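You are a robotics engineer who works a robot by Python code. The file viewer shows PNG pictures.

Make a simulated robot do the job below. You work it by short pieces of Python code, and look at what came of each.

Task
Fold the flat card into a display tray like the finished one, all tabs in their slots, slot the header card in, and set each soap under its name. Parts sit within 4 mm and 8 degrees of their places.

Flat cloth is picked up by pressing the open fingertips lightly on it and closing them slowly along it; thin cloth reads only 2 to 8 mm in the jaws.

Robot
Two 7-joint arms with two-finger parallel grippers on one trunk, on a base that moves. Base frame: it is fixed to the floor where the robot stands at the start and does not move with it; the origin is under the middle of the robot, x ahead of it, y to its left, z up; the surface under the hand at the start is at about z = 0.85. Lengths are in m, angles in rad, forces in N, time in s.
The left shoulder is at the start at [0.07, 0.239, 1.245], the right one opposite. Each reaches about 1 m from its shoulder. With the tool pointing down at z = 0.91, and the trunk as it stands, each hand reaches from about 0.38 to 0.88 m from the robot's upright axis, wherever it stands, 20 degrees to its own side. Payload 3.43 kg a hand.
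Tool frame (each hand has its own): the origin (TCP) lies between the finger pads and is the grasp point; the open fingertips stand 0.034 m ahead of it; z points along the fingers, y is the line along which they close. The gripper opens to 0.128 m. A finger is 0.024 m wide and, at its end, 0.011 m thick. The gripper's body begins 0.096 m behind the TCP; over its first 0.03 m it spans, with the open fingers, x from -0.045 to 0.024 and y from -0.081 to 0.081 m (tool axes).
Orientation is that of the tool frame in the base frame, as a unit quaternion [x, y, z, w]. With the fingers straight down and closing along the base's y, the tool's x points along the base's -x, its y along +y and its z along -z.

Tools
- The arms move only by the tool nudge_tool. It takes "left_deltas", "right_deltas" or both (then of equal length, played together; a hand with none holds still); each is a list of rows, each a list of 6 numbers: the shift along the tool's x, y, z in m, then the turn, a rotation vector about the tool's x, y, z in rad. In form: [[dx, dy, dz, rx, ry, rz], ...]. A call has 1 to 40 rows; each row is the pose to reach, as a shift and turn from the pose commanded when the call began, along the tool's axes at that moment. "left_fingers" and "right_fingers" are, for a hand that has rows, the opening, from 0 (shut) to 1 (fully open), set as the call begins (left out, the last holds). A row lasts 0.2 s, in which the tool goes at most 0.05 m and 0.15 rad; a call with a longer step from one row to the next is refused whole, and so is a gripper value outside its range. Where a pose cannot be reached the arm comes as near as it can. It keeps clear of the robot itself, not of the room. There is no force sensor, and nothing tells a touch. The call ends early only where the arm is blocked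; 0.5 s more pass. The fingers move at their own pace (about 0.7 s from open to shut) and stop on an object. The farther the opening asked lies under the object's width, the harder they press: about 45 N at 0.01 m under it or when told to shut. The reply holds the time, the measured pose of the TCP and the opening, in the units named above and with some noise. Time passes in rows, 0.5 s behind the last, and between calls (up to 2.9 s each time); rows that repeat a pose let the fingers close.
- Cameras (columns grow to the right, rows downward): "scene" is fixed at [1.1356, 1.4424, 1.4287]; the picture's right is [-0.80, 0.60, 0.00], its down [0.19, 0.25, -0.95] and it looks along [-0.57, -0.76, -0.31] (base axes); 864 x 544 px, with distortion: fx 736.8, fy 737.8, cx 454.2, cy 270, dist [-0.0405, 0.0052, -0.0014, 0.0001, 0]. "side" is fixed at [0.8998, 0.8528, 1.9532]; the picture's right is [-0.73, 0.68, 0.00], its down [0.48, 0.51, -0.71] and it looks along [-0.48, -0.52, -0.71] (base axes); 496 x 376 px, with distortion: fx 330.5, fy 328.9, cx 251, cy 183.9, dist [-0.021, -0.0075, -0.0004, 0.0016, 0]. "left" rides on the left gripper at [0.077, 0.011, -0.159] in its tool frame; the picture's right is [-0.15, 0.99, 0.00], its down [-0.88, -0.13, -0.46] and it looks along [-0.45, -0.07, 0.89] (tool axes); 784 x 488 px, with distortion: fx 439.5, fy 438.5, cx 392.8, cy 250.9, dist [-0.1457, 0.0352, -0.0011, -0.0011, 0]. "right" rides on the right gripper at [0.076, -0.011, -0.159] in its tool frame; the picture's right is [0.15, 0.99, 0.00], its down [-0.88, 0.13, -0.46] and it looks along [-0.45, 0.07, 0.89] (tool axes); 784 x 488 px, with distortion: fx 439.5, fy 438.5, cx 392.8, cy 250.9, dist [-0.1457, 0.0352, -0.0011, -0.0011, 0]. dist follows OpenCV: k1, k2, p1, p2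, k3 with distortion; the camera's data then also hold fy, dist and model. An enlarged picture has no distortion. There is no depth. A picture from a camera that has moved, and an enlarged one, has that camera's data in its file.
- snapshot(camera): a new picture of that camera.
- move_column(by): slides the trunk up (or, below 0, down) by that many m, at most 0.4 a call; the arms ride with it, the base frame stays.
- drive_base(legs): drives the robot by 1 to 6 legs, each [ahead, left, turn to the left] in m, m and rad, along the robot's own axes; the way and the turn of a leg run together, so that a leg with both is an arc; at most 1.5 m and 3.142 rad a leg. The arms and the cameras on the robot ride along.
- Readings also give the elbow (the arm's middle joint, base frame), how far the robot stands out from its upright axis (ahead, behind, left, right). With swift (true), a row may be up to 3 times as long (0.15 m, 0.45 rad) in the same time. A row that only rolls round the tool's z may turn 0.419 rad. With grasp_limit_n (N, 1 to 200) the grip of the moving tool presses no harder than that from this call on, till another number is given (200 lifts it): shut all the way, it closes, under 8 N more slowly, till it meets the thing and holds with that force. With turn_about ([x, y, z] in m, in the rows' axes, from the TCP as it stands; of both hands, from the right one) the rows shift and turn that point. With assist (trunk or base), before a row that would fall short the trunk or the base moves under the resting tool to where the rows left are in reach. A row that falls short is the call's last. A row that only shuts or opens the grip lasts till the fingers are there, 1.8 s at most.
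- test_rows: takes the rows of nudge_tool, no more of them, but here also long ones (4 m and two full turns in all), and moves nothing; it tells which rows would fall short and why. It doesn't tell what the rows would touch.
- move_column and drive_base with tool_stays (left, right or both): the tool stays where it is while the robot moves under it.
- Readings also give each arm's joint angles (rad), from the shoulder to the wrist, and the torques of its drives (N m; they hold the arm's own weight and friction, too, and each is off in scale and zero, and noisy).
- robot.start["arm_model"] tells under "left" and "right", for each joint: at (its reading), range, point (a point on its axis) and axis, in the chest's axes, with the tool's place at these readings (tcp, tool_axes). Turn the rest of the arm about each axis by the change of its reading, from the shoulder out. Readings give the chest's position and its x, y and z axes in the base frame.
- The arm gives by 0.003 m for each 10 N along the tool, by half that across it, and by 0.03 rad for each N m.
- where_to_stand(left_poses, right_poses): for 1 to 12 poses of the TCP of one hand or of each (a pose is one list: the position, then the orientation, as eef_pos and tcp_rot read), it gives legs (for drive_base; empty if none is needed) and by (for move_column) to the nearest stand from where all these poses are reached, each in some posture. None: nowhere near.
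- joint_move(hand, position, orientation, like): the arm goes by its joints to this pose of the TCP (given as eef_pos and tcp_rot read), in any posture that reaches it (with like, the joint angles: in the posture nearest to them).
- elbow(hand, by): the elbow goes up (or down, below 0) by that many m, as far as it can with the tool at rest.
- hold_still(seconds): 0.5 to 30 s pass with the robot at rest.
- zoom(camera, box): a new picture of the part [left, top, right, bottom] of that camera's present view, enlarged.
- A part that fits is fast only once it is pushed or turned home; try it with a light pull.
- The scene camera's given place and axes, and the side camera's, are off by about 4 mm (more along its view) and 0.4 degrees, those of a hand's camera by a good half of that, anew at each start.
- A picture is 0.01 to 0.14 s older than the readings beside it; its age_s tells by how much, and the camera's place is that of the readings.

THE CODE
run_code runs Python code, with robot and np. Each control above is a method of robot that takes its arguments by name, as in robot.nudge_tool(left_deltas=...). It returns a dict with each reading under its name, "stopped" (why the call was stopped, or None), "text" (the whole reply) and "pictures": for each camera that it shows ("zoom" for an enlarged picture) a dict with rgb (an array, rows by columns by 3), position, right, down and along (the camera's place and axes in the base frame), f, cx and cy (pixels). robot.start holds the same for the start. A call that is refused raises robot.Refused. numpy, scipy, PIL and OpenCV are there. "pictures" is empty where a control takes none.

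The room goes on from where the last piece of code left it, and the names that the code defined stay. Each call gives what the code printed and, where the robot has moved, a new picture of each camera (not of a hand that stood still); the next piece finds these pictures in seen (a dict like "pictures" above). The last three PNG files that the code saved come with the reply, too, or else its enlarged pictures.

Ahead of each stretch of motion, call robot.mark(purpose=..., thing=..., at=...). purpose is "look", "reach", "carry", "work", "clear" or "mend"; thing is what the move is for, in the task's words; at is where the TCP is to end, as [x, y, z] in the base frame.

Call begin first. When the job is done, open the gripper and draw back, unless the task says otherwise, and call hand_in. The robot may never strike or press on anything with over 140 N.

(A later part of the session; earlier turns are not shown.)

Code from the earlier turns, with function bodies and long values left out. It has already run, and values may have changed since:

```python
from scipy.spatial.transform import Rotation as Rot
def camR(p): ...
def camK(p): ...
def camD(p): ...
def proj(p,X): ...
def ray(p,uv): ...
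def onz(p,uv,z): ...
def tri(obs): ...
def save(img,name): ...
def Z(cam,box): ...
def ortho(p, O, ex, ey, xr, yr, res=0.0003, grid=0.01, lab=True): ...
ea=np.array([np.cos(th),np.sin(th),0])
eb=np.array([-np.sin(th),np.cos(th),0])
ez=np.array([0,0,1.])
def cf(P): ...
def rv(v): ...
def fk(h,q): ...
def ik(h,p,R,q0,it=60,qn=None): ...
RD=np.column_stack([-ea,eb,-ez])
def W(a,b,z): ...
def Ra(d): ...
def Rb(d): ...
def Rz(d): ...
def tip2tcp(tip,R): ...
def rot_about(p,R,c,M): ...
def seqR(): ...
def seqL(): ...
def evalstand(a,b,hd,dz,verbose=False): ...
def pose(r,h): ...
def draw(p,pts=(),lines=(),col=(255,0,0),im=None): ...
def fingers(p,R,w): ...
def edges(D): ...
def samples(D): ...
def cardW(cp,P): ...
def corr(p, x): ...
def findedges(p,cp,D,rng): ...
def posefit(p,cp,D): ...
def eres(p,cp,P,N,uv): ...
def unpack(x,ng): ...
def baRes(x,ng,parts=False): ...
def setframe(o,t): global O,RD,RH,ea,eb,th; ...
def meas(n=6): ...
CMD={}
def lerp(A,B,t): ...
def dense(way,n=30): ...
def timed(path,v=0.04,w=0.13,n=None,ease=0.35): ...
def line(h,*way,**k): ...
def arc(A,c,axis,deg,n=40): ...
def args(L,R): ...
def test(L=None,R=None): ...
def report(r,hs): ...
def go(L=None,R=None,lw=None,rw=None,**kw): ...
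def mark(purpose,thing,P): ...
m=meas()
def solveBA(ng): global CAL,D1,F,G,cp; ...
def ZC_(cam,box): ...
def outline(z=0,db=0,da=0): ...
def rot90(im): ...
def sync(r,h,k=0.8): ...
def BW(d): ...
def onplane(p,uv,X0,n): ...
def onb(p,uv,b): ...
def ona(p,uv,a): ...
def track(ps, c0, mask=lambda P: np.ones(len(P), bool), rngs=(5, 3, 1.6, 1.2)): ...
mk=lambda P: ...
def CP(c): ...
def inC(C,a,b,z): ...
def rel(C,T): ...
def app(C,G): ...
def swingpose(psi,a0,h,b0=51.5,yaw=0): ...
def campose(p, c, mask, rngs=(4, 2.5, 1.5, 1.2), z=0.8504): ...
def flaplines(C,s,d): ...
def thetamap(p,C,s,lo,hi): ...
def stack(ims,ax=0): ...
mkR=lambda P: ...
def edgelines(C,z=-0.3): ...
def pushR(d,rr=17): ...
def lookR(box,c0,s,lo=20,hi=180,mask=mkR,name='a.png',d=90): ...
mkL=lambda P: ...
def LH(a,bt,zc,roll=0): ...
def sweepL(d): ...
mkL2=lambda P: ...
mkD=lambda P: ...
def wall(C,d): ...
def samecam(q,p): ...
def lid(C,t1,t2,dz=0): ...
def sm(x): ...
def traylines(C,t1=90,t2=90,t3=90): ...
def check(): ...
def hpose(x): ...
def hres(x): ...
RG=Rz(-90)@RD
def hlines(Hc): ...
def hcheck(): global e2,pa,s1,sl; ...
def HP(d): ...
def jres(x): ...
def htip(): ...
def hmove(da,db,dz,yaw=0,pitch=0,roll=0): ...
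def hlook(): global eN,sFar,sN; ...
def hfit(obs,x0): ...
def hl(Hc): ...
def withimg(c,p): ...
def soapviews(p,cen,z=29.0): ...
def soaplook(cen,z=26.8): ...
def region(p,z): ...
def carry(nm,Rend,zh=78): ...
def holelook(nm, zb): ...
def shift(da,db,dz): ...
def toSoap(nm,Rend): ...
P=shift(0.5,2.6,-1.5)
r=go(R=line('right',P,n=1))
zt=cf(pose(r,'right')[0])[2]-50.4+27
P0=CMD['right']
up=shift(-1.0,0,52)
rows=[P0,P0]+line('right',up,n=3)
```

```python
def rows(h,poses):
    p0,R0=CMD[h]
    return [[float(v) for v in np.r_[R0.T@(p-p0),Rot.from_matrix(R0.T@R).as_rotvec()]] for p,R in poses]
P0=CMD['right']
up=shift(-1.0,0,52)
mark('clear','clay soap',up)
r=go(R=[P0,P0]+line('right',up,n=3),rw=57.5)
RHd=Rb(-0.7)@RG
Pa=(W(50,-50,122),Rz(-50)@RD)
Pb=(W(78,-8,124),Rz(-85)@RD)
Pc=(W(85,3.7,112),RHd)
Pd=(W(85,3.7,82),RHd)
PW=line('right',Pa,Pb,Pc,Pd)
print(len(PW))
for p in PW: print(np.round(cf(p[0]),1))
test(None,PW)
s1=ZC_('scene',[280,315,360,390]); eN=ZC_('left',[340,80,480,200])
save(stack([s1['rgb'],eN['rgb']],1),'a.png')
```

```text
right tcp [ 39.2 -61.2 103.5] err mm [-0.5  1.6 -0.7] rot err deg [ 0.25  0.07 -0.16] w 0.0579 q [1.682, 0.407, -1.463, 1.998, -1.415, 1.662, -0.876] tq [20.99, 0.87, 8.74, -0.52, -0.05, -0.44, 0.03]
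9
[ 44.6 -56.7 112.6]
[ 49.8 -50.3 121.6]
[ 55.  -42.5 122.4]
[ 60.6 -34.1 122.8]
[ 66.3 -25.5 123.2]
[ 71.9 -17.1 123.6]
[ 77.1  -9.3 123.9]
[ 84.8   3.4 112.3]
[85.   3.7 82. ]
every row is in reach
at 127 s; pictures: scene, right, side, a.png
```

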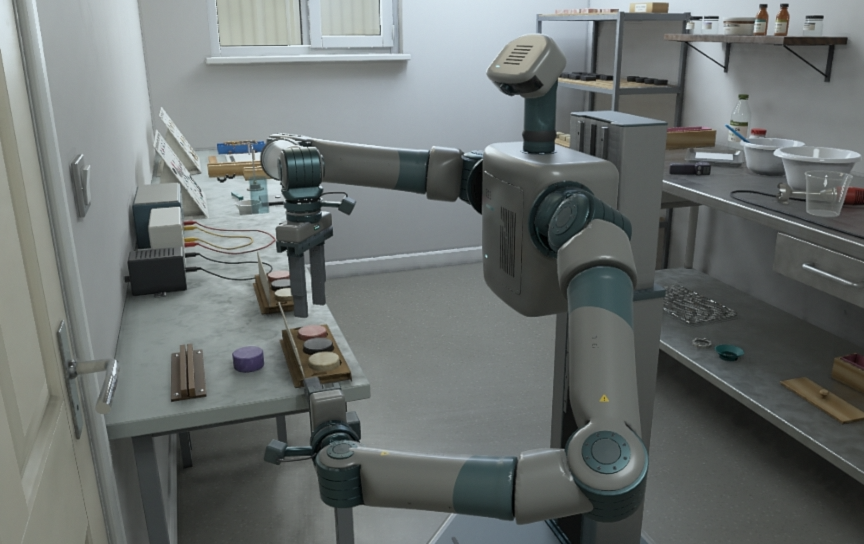

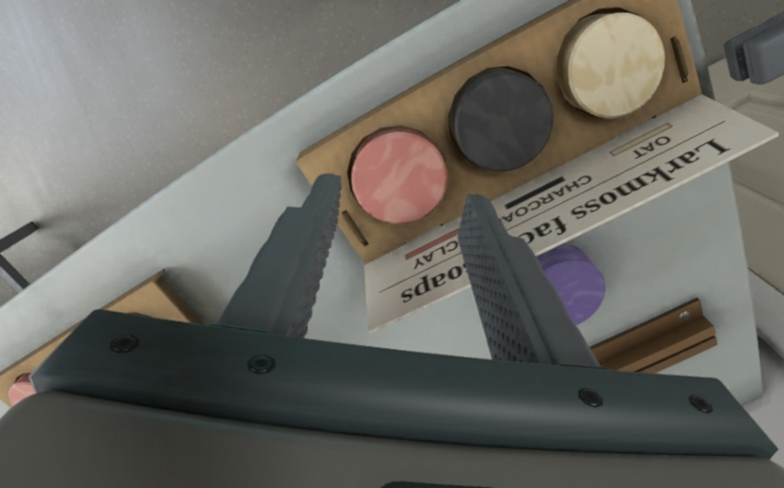

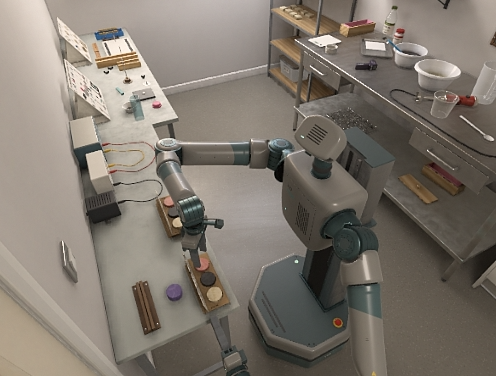

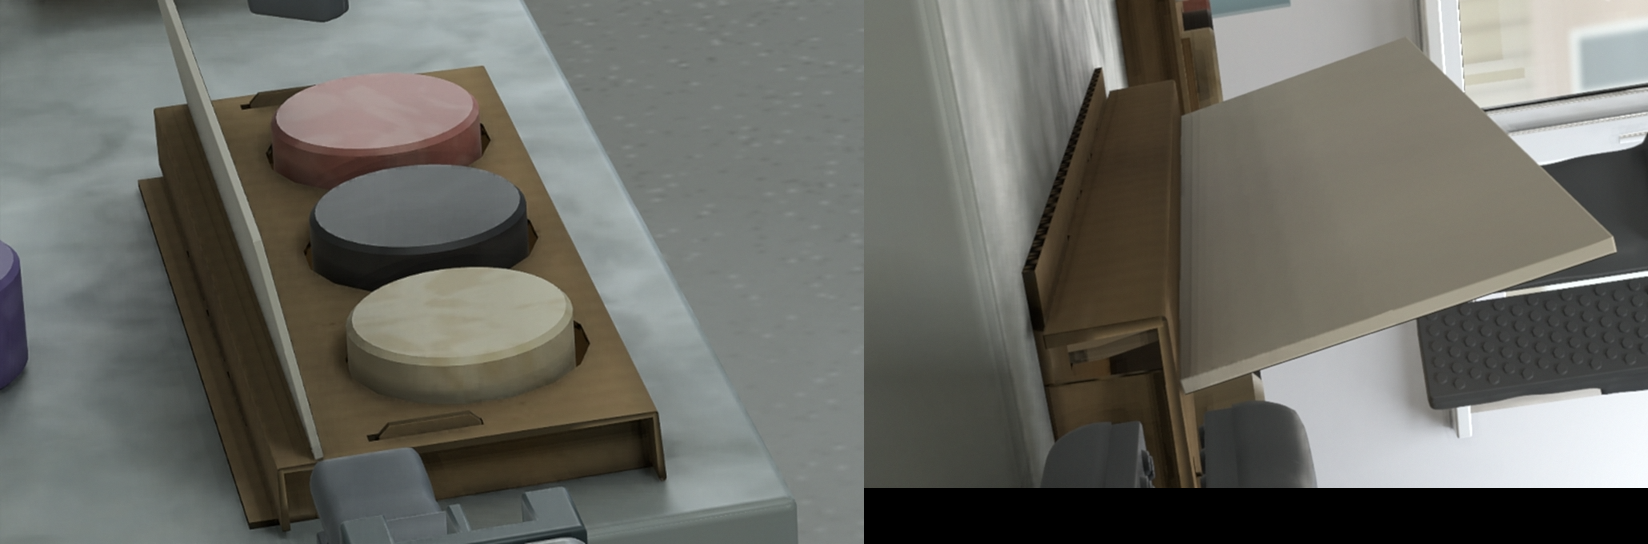

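```python
Pb=(W(82,-3,124),Rz(-87)@RD)
Pc=(W(85,3.7,114),RHd)
Pd=(W(85,3.7,82),RHd)
PW=line('right',Pa,Pb,Pc,Pd,v=0.03)
mark('mend','header card',Pd)
r=go(R=PW,rw=40)
s1=ZC_('scene',[270,300,360,390]); eN=ZC_('left',[340,80,480,200])
save(stack([s1['rgb'],eN['rgb']],1),'a.png')
```

```text
right tcp [84.4  6.1 82.2] err mm [-0.6  2.4  0.2] rot err deg [-0.06  0.04 -0.13] w 0.0405 q [1.7, 0.241, -1.56, 1.772, -1.457, 1.585, -0.042] tq [20.8, 1.64, 9.03, -0.12, -0.18, -0.24, 0.11]
at 130 s; pictures: scene, right, side, a.png
```

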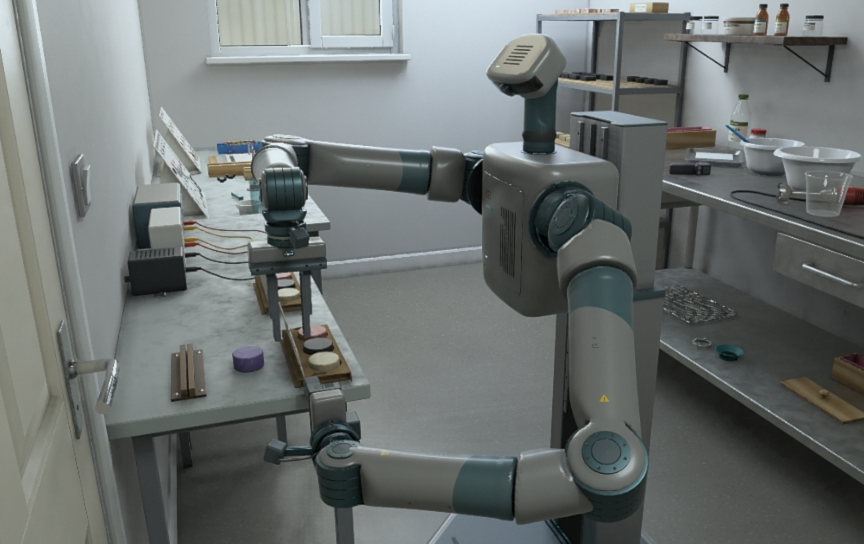

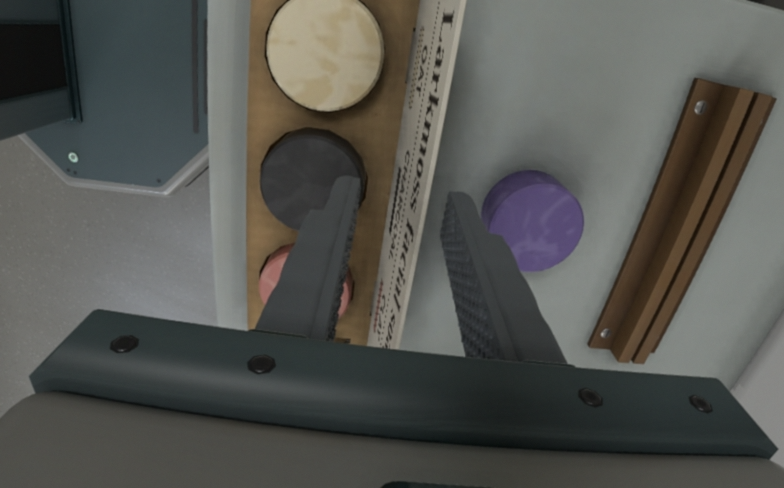

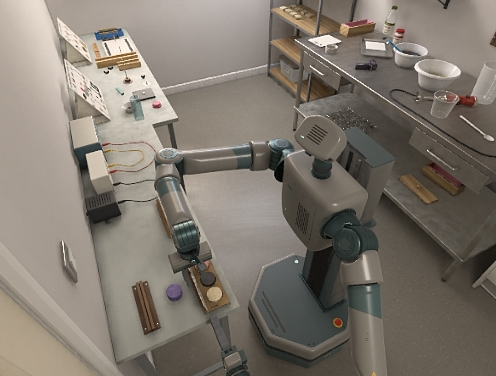

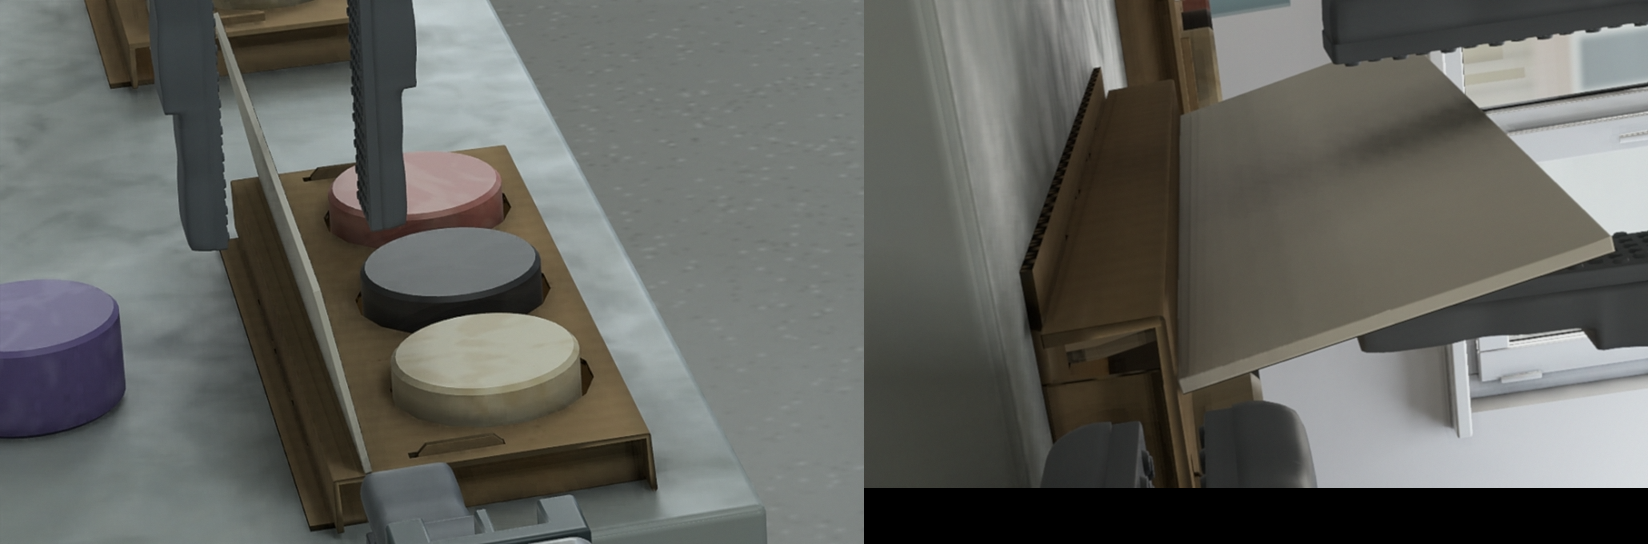

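```python
p=ZC_('right',[250,0,550,340])
d=ortho(p,W(0,0,17.3),-eb,ea,((-120)/1000,(120)/1000),((50)/1000,(120)/1000),res=0.00015)
eT=ZC_('left',[370,140,410,185])
eF=ZC_('left',[380,90,420,135])
save(stack([d,stack([eT['rgb'],eF['rgb']],1)]),'a.png')
m=meas(); print(cf(m['right'][0]))
```

```text
Traceback (most recent call last):
  File "code97", line 6, in <module>
    m=meas(); print(cf(m['right'][0]))
  File "code15", line 11, in meas
    out[h]=(np.mean([x[h+'_eef_pos'] for x in rs],0),Rot.from_quat([x[h+'_tcp_rot'] for x in rs]).mean().as_matrix())
                     ~^^^^^^^^^^^^^^
KeyError: 'left_eef_pos'
at 130 s; pictures: a.png
```

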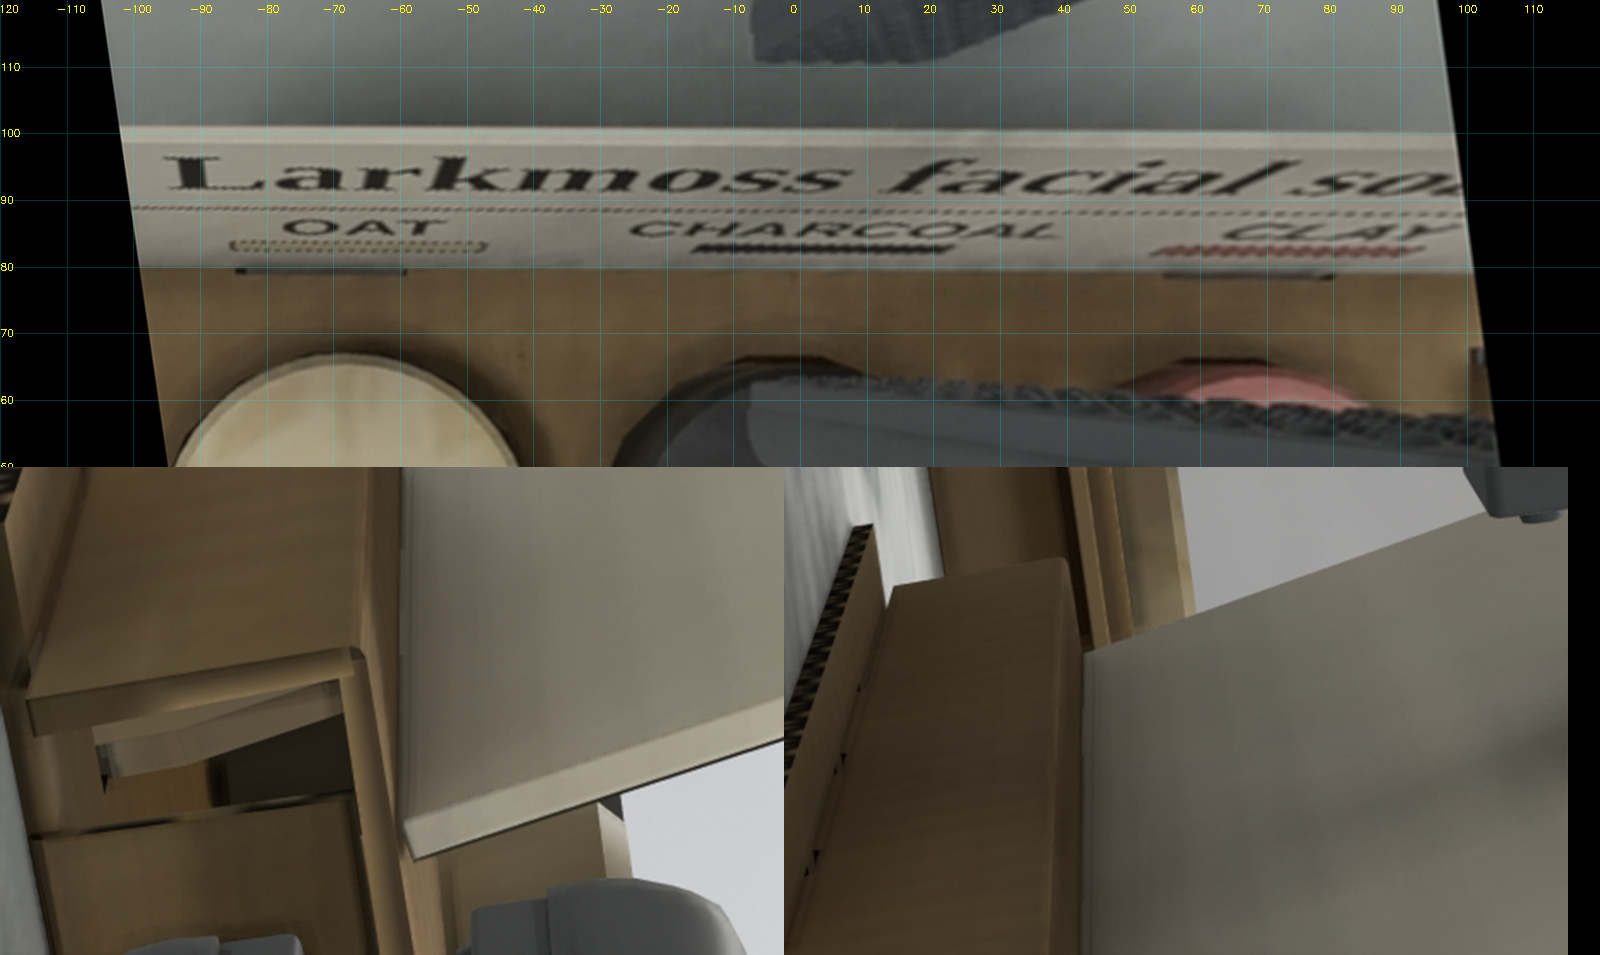

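```python
P=shift(-4.5,0,-2)
mark('mend','header card',P)
r=go(R=line('right',P,n=2),rw=10,grasp_limit_n=7)
def hview():
    global s1,pR
    pR=ZC_('right',[250,0,550,340])
    d=ortho(pR,W(0,0,17.3),-eb,ea,((-120)/1000,(120)/1000),((55)/1000,(105)/1000),res=0.00015)
    s1=ZC_('scene',[280,315,360,390]); eN=ZC_('left',[340,80,480,200])
    save(stack([d,stack([s1['rgb'],eN['rgb']],1)]),'a.png')
hview()
```

```text
right tcp [80.5  6.1 81. ] err mm [0.  2.4 1. ] rot err deg [ 0.19 -0.01 -0.13] w 0.022 q [1.696, 0.246, -1.56, 1.787, -1.459, 1.58, -0.031] tq [20.92, 1.44, 9.05, 0.6, -0.37, -0.49, 0.26]
at 132 s; pictures: scene, right, side, a.png
```

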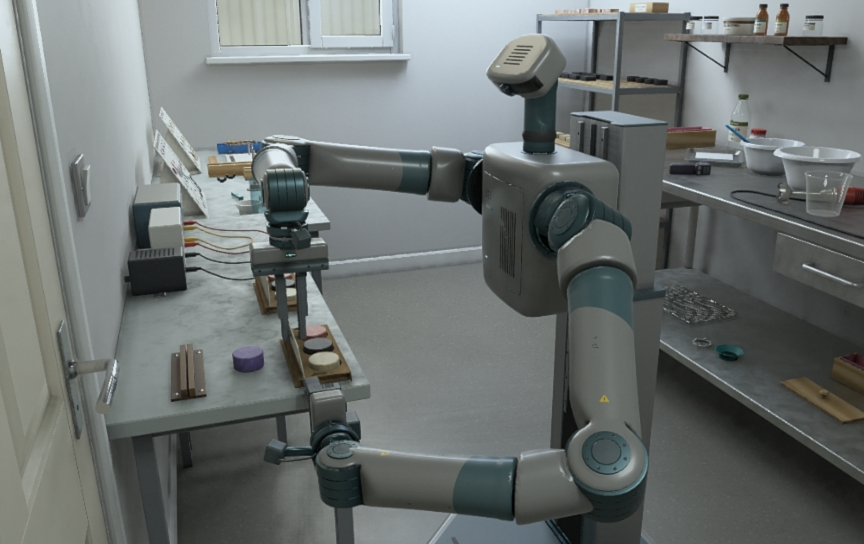

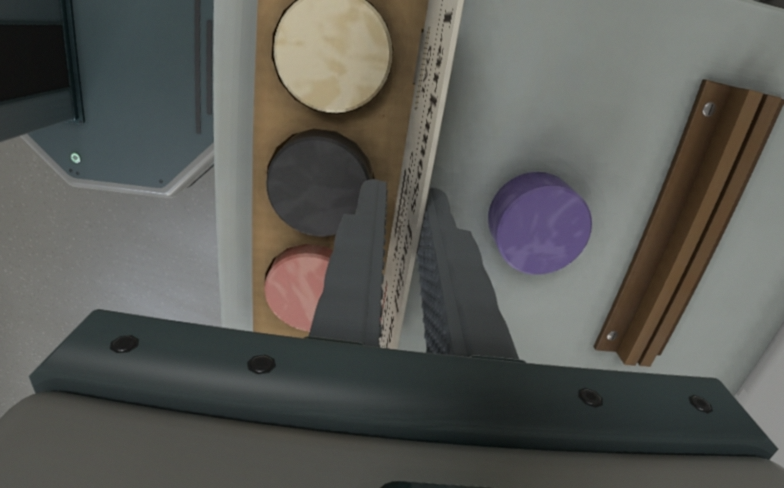

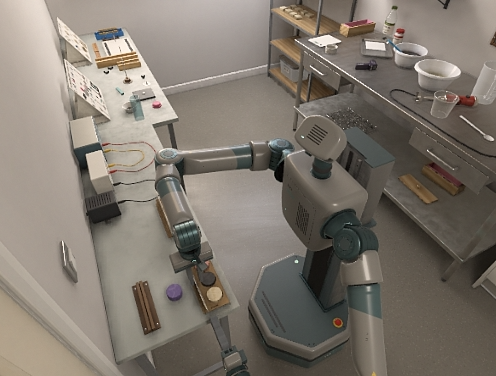

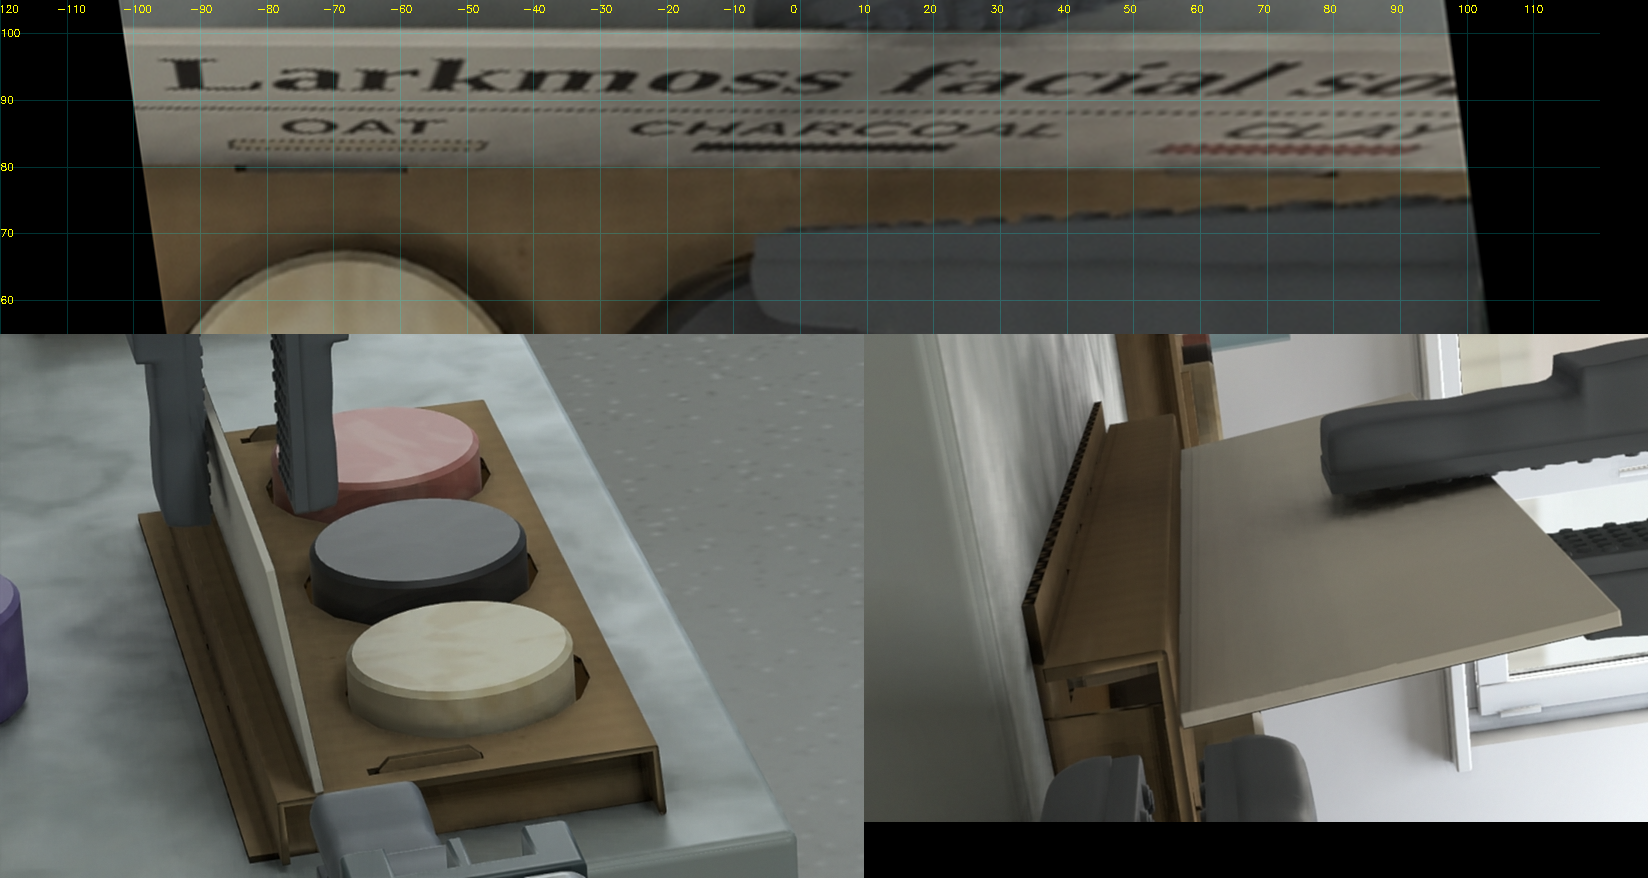

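```python
P=shift(-0.8,0,0)
r=go(R=[P]*5,rw=0,grasp_limit_n=7)
hview()
print(onb(s1,(310,237),117),onb(s1,(325,457),117))
```

```text
right tcp [80.1  6.3 80.5] err mm [0.4 2.6 0.5] rot err deg [0.05 0.38 0.03] w 0.0008 q [1.696, 0.243, -1.56, 1.782, -1.456, 1.585, -0.035] tq [21.54, 0.49, 9.54, 0.25, -0.35, -0.33, 0.08]
[ 81.1502 117.      73.7085] [ 81.3115 117.      18.1083]
at 133 s; pictures: scene, right, side, a.png
```

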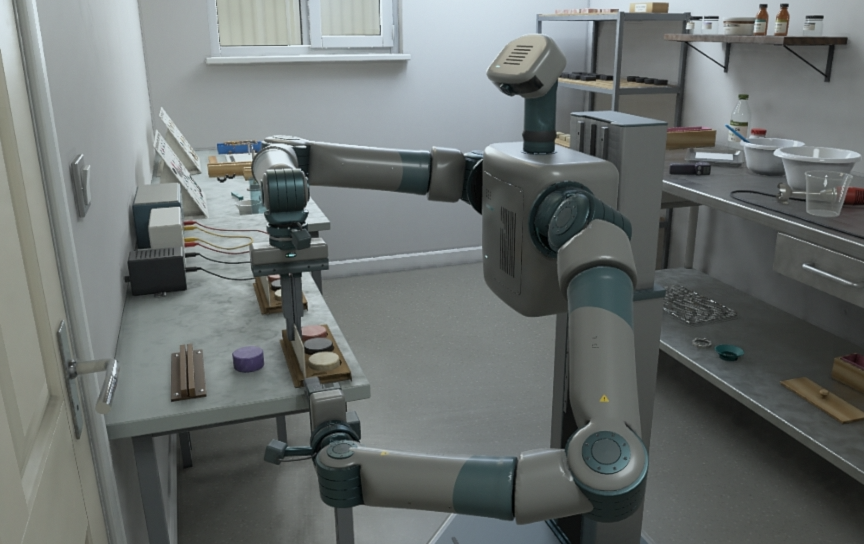

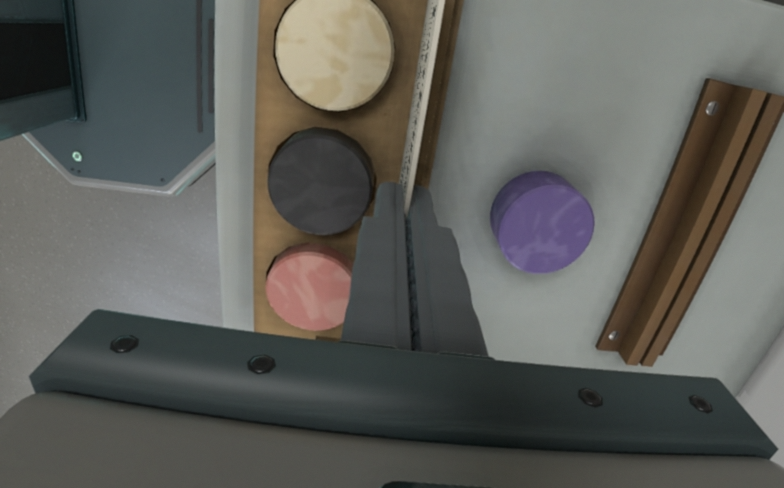

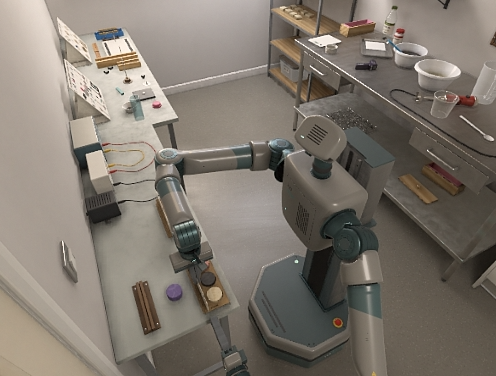

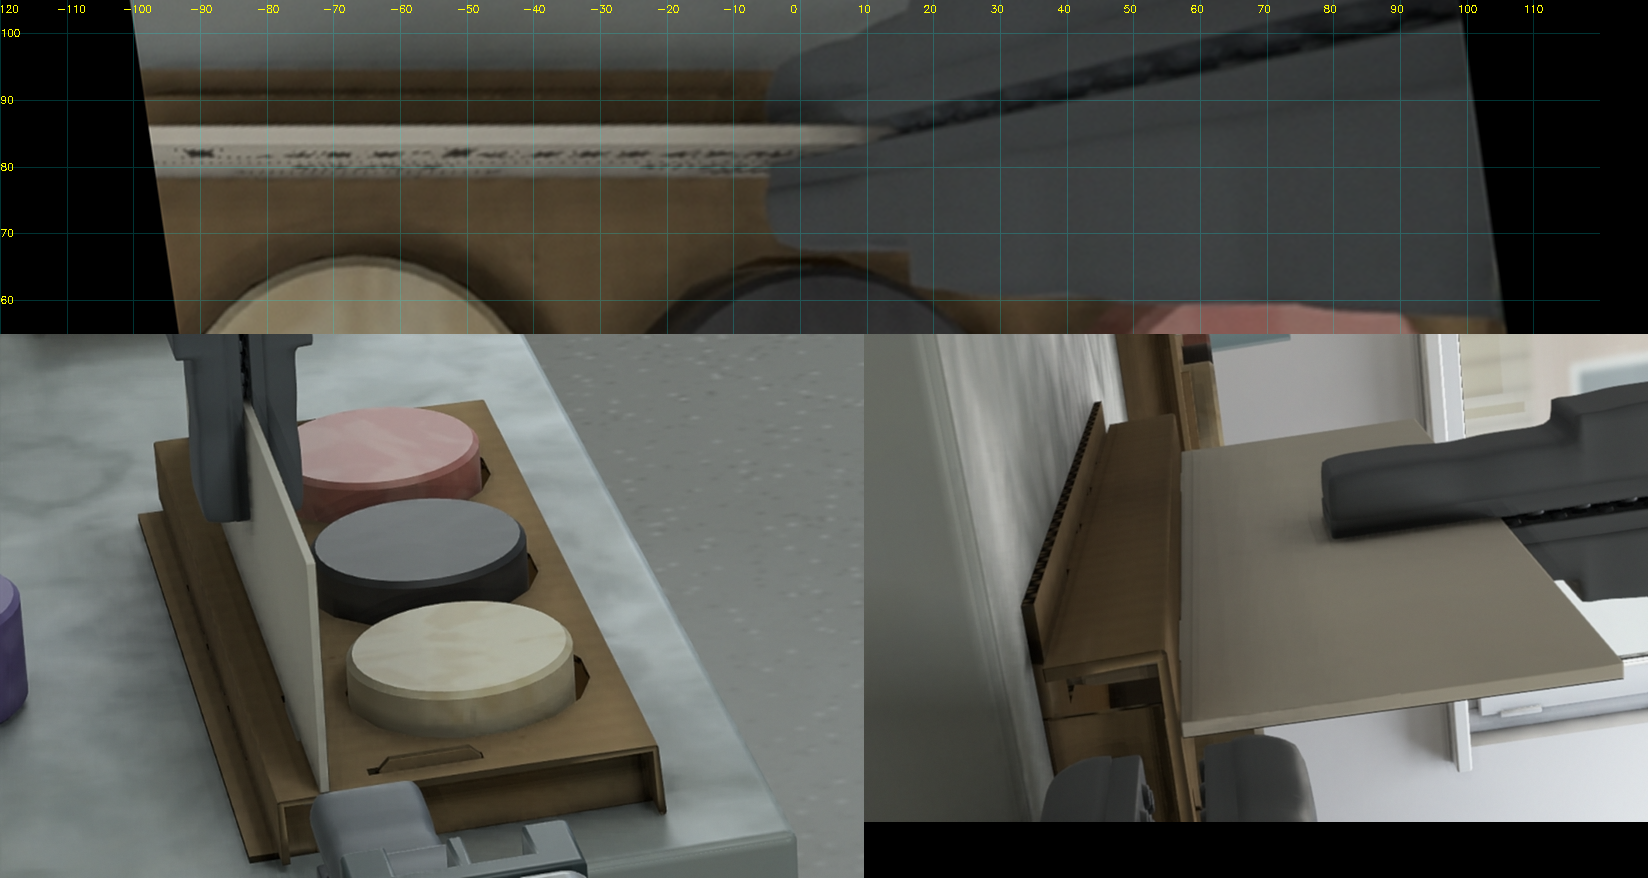

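```python
sN=ZC_('scene',[296,345,324,385]); sFar=ZC_('scene',[288,318,312,345]); eT=ZC_('left',[370,140,410,185]); eF=ZC_('left',[380,90,420,135])
save(stack([stack([sN['rgb'],sFar['rgb']],1),stack([eT['rgb'],eF['rgb']],1)]),'a.png')
print(sN['rgb'].shape)
```

```text
(544, 864, 3)
at 133 s; pictures: a.png
```

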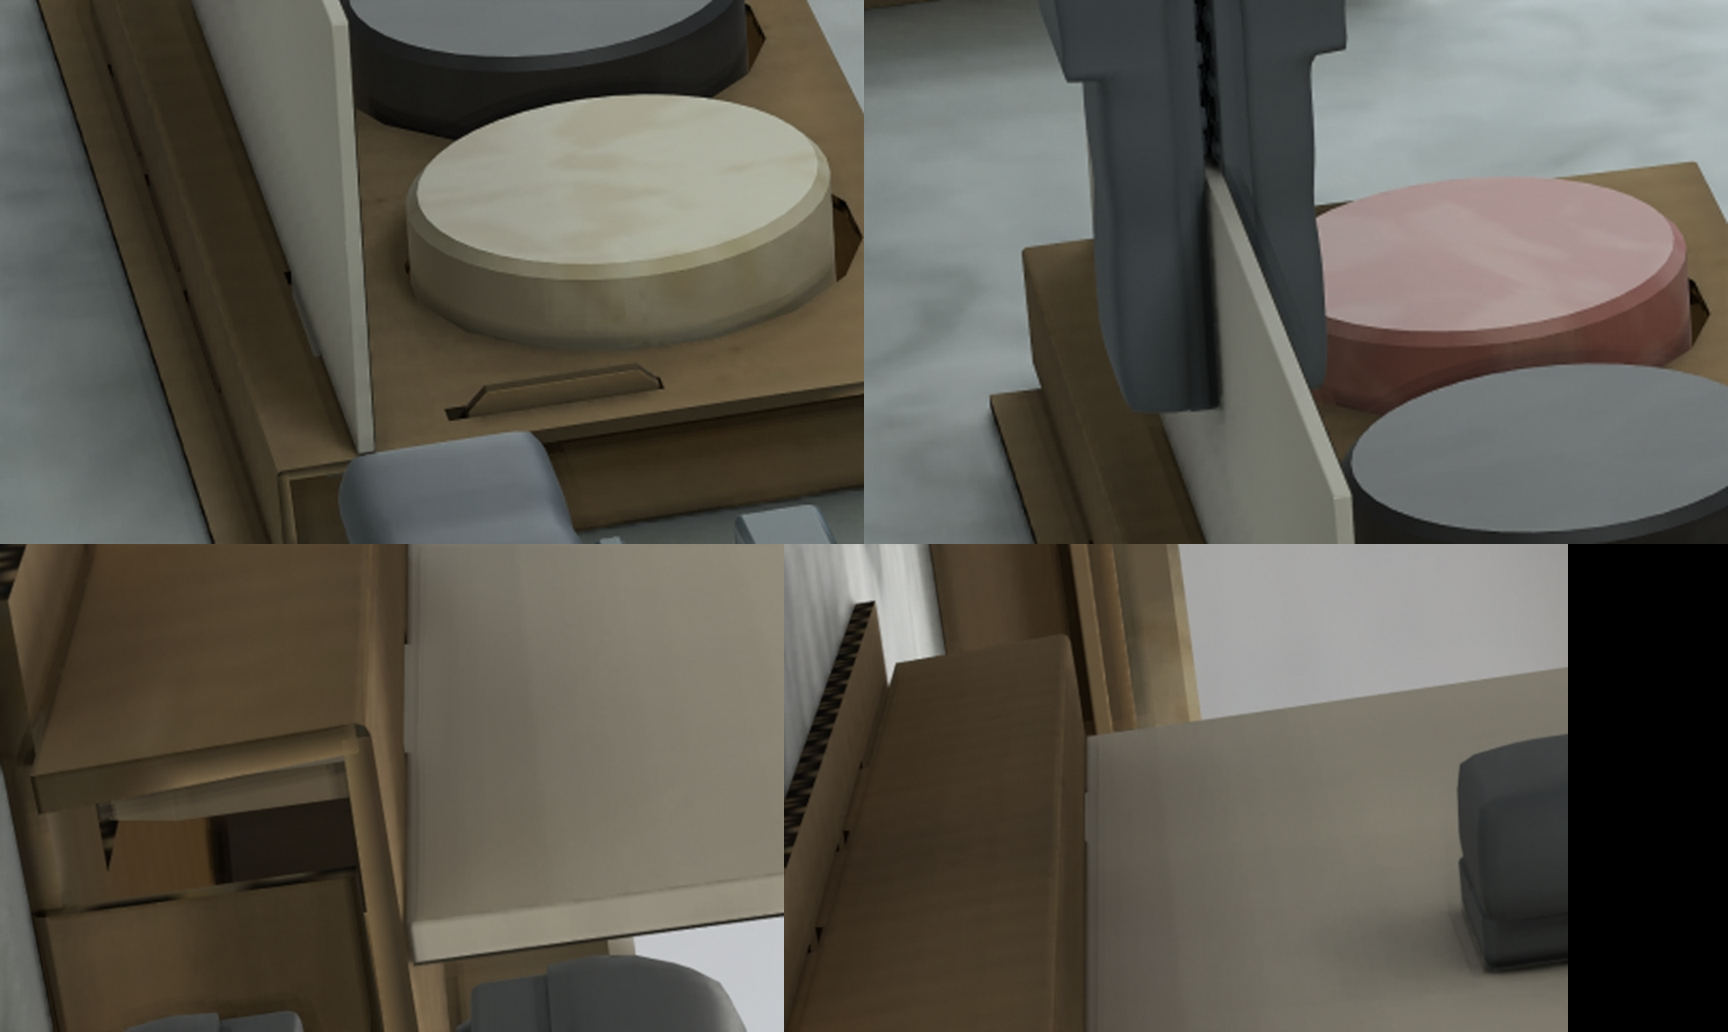

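```python
A=CMD['right']
P=rot_about(A[0],A[1],W(80,4,17.3),Rb(-1.1))
P=(P[0]-ez*0.0015,P[1])
mark('mend','header card',P)
r=go(R=[P])
hview()
sN=ZC_('scene',[296,340,324,385])
save(sN['rgb'],'b.png')
```

```text
right tcp [79.1  5.  80.2] err mm [0.6 1.3 1.7] rot err deg [-0.09  0.15  0.19] w 0.0008 q [1.7, 0.246, -1.564, 1.803, -1.473, 1.58, -0.017] tq [20.0, 1.82, 7.18, 1.13, 0.29, -0.51, 0.12]
at 134 s; pictures: scene, side, a.png, b.png
```

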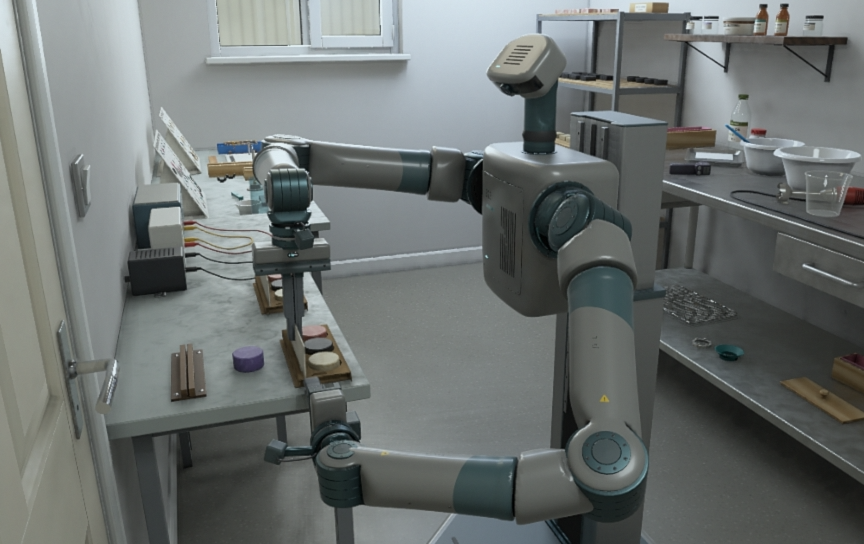

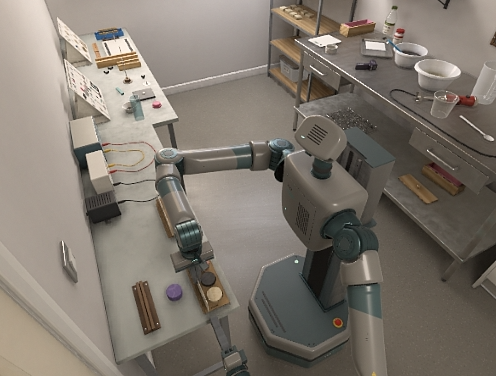

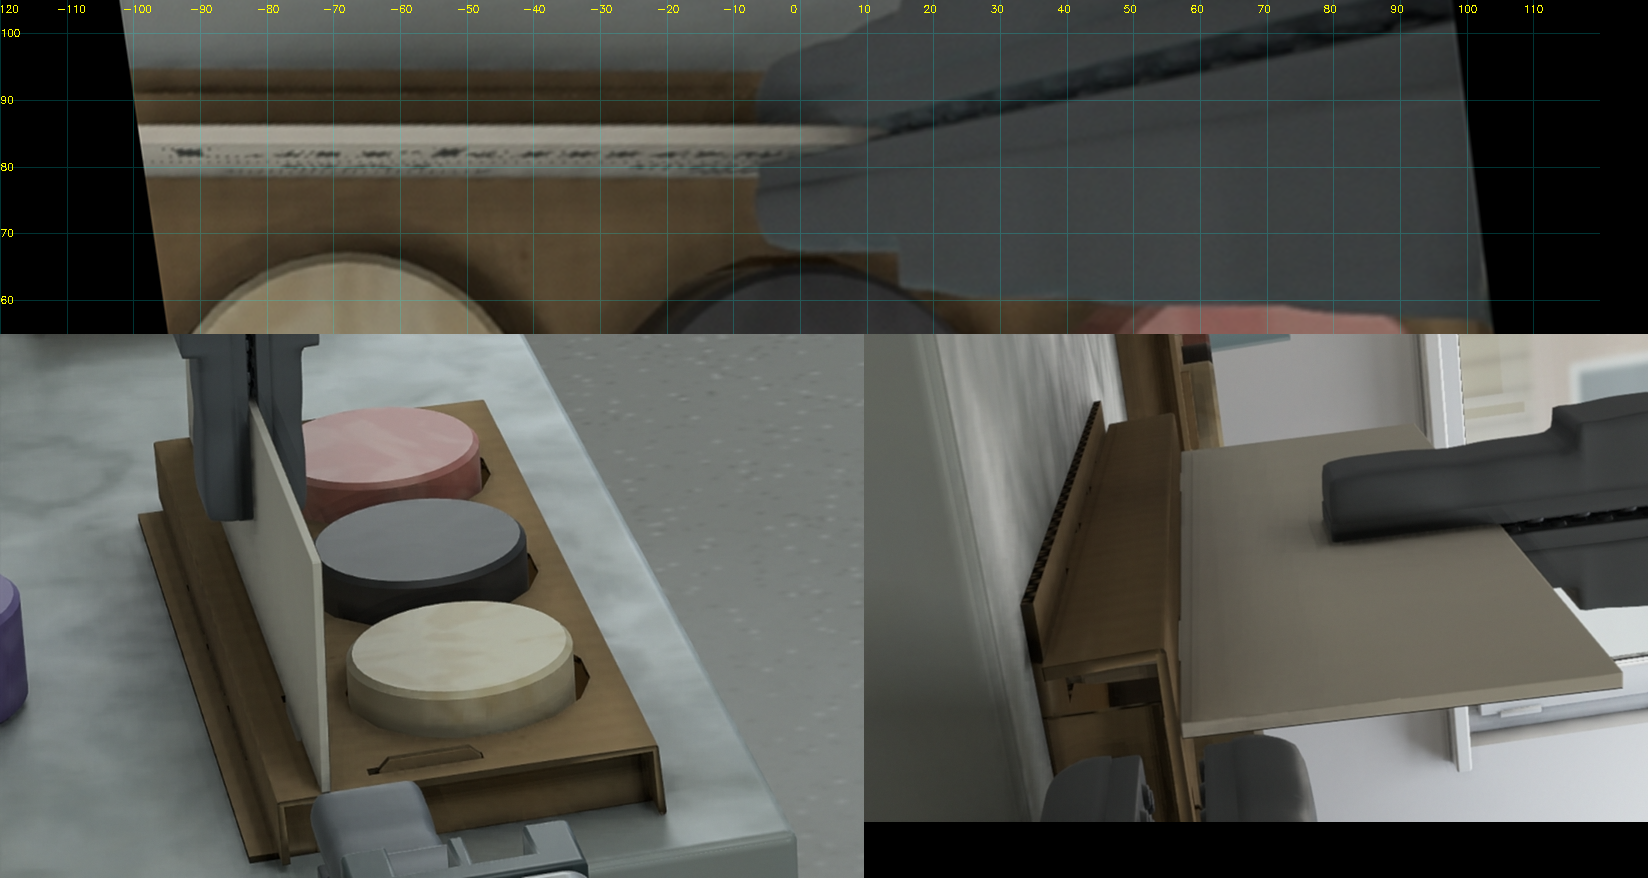

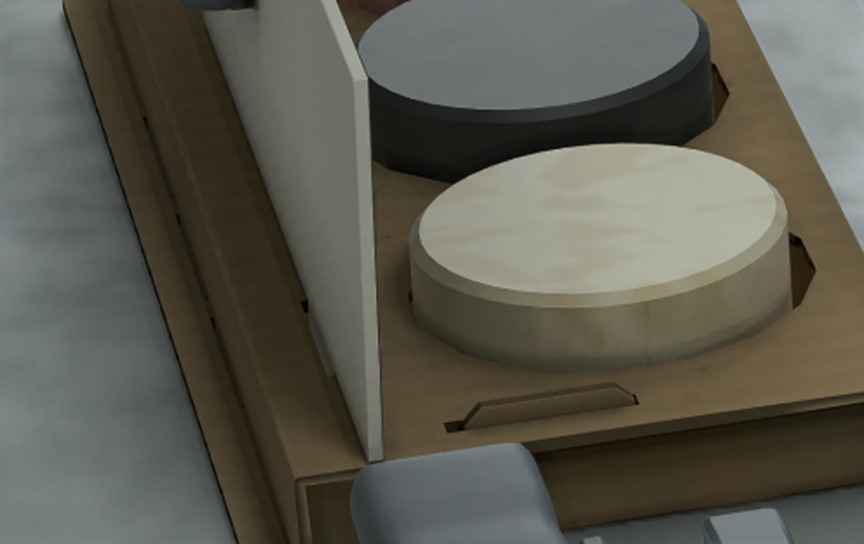

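```python
mark('clear','header card',(W(70,4,150),RG))
r=go(R=[CMD['right']],rw=30)
hview()
```

```text
right tcp [78.6  4.8 77.3] err mm [ 0.1  1.1 -1.2] rot err deg [-0.09  0.15  0.19] w 0.0296 q [1.698, 0.244, -1.566, 1.805, -1.475, 1.578, -0.016] tq [21.57, 1.63, 8.76, 0.43, -0.16, -0.21, 0.15]
at 134 s; pictures: scene, right, side, a.png
```

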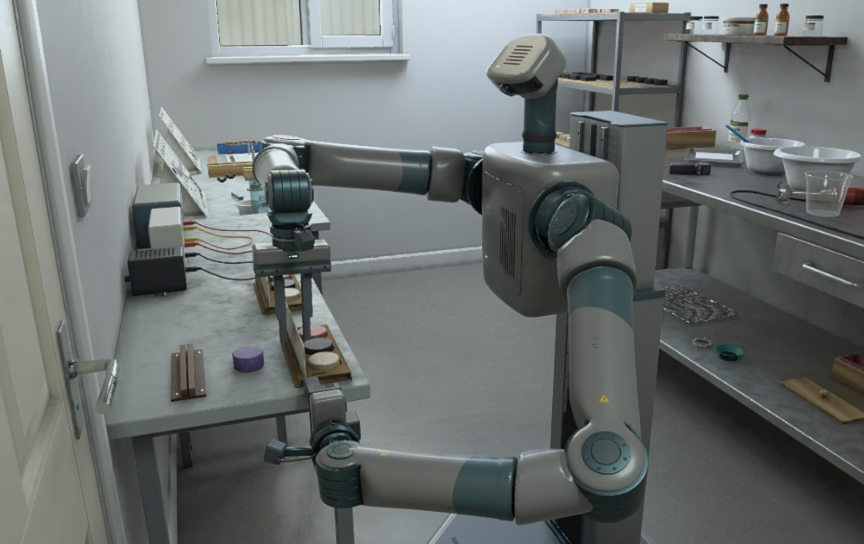

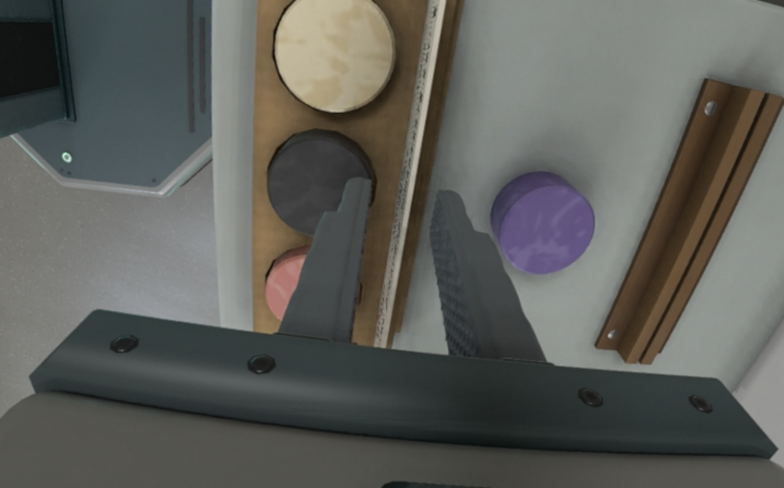

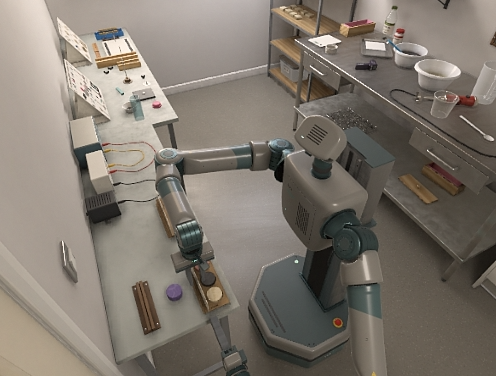

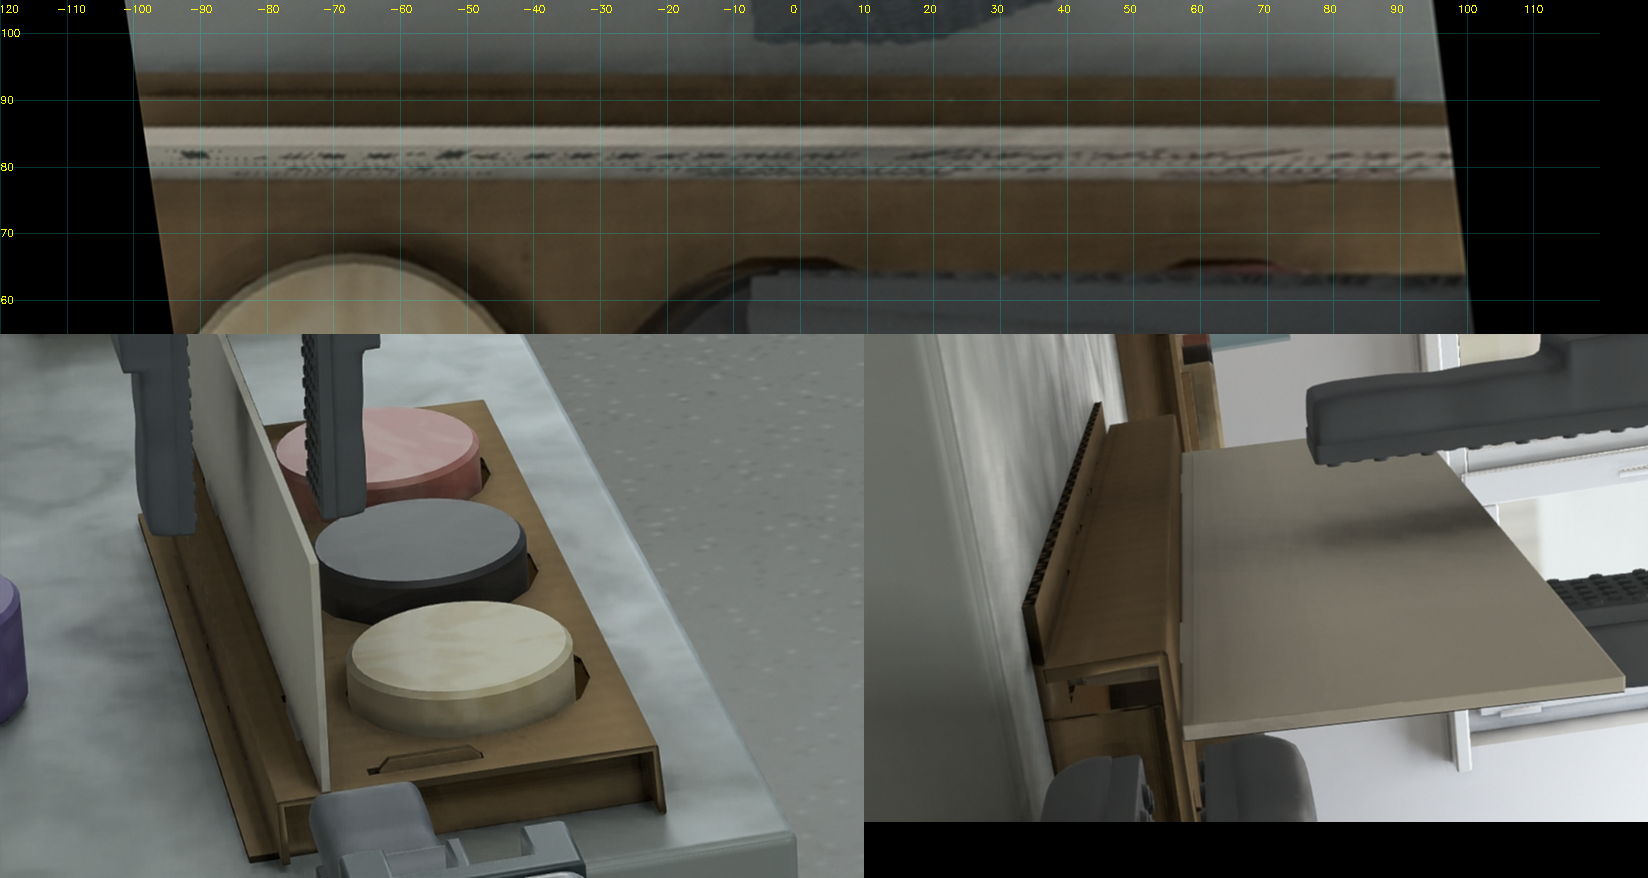

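```python
RR=CMD['right'][1]; RL=CMD['left'][1]
R1=(W(77.5,4,150),RR); L1=(W(72,235,70),RL)
R2=(W(10,-20,230),RR); L2=(W(50,290,140),RL)
PR=line('right',R1,n=3); PL=line('left',L1,n=3)
test(PL+timed(dense([L1,L2]),n=4),PR+timed(dense([R1,R2]),n=4))
```

```text
every row is in reach
at 134 s; pictures: scene, side
```

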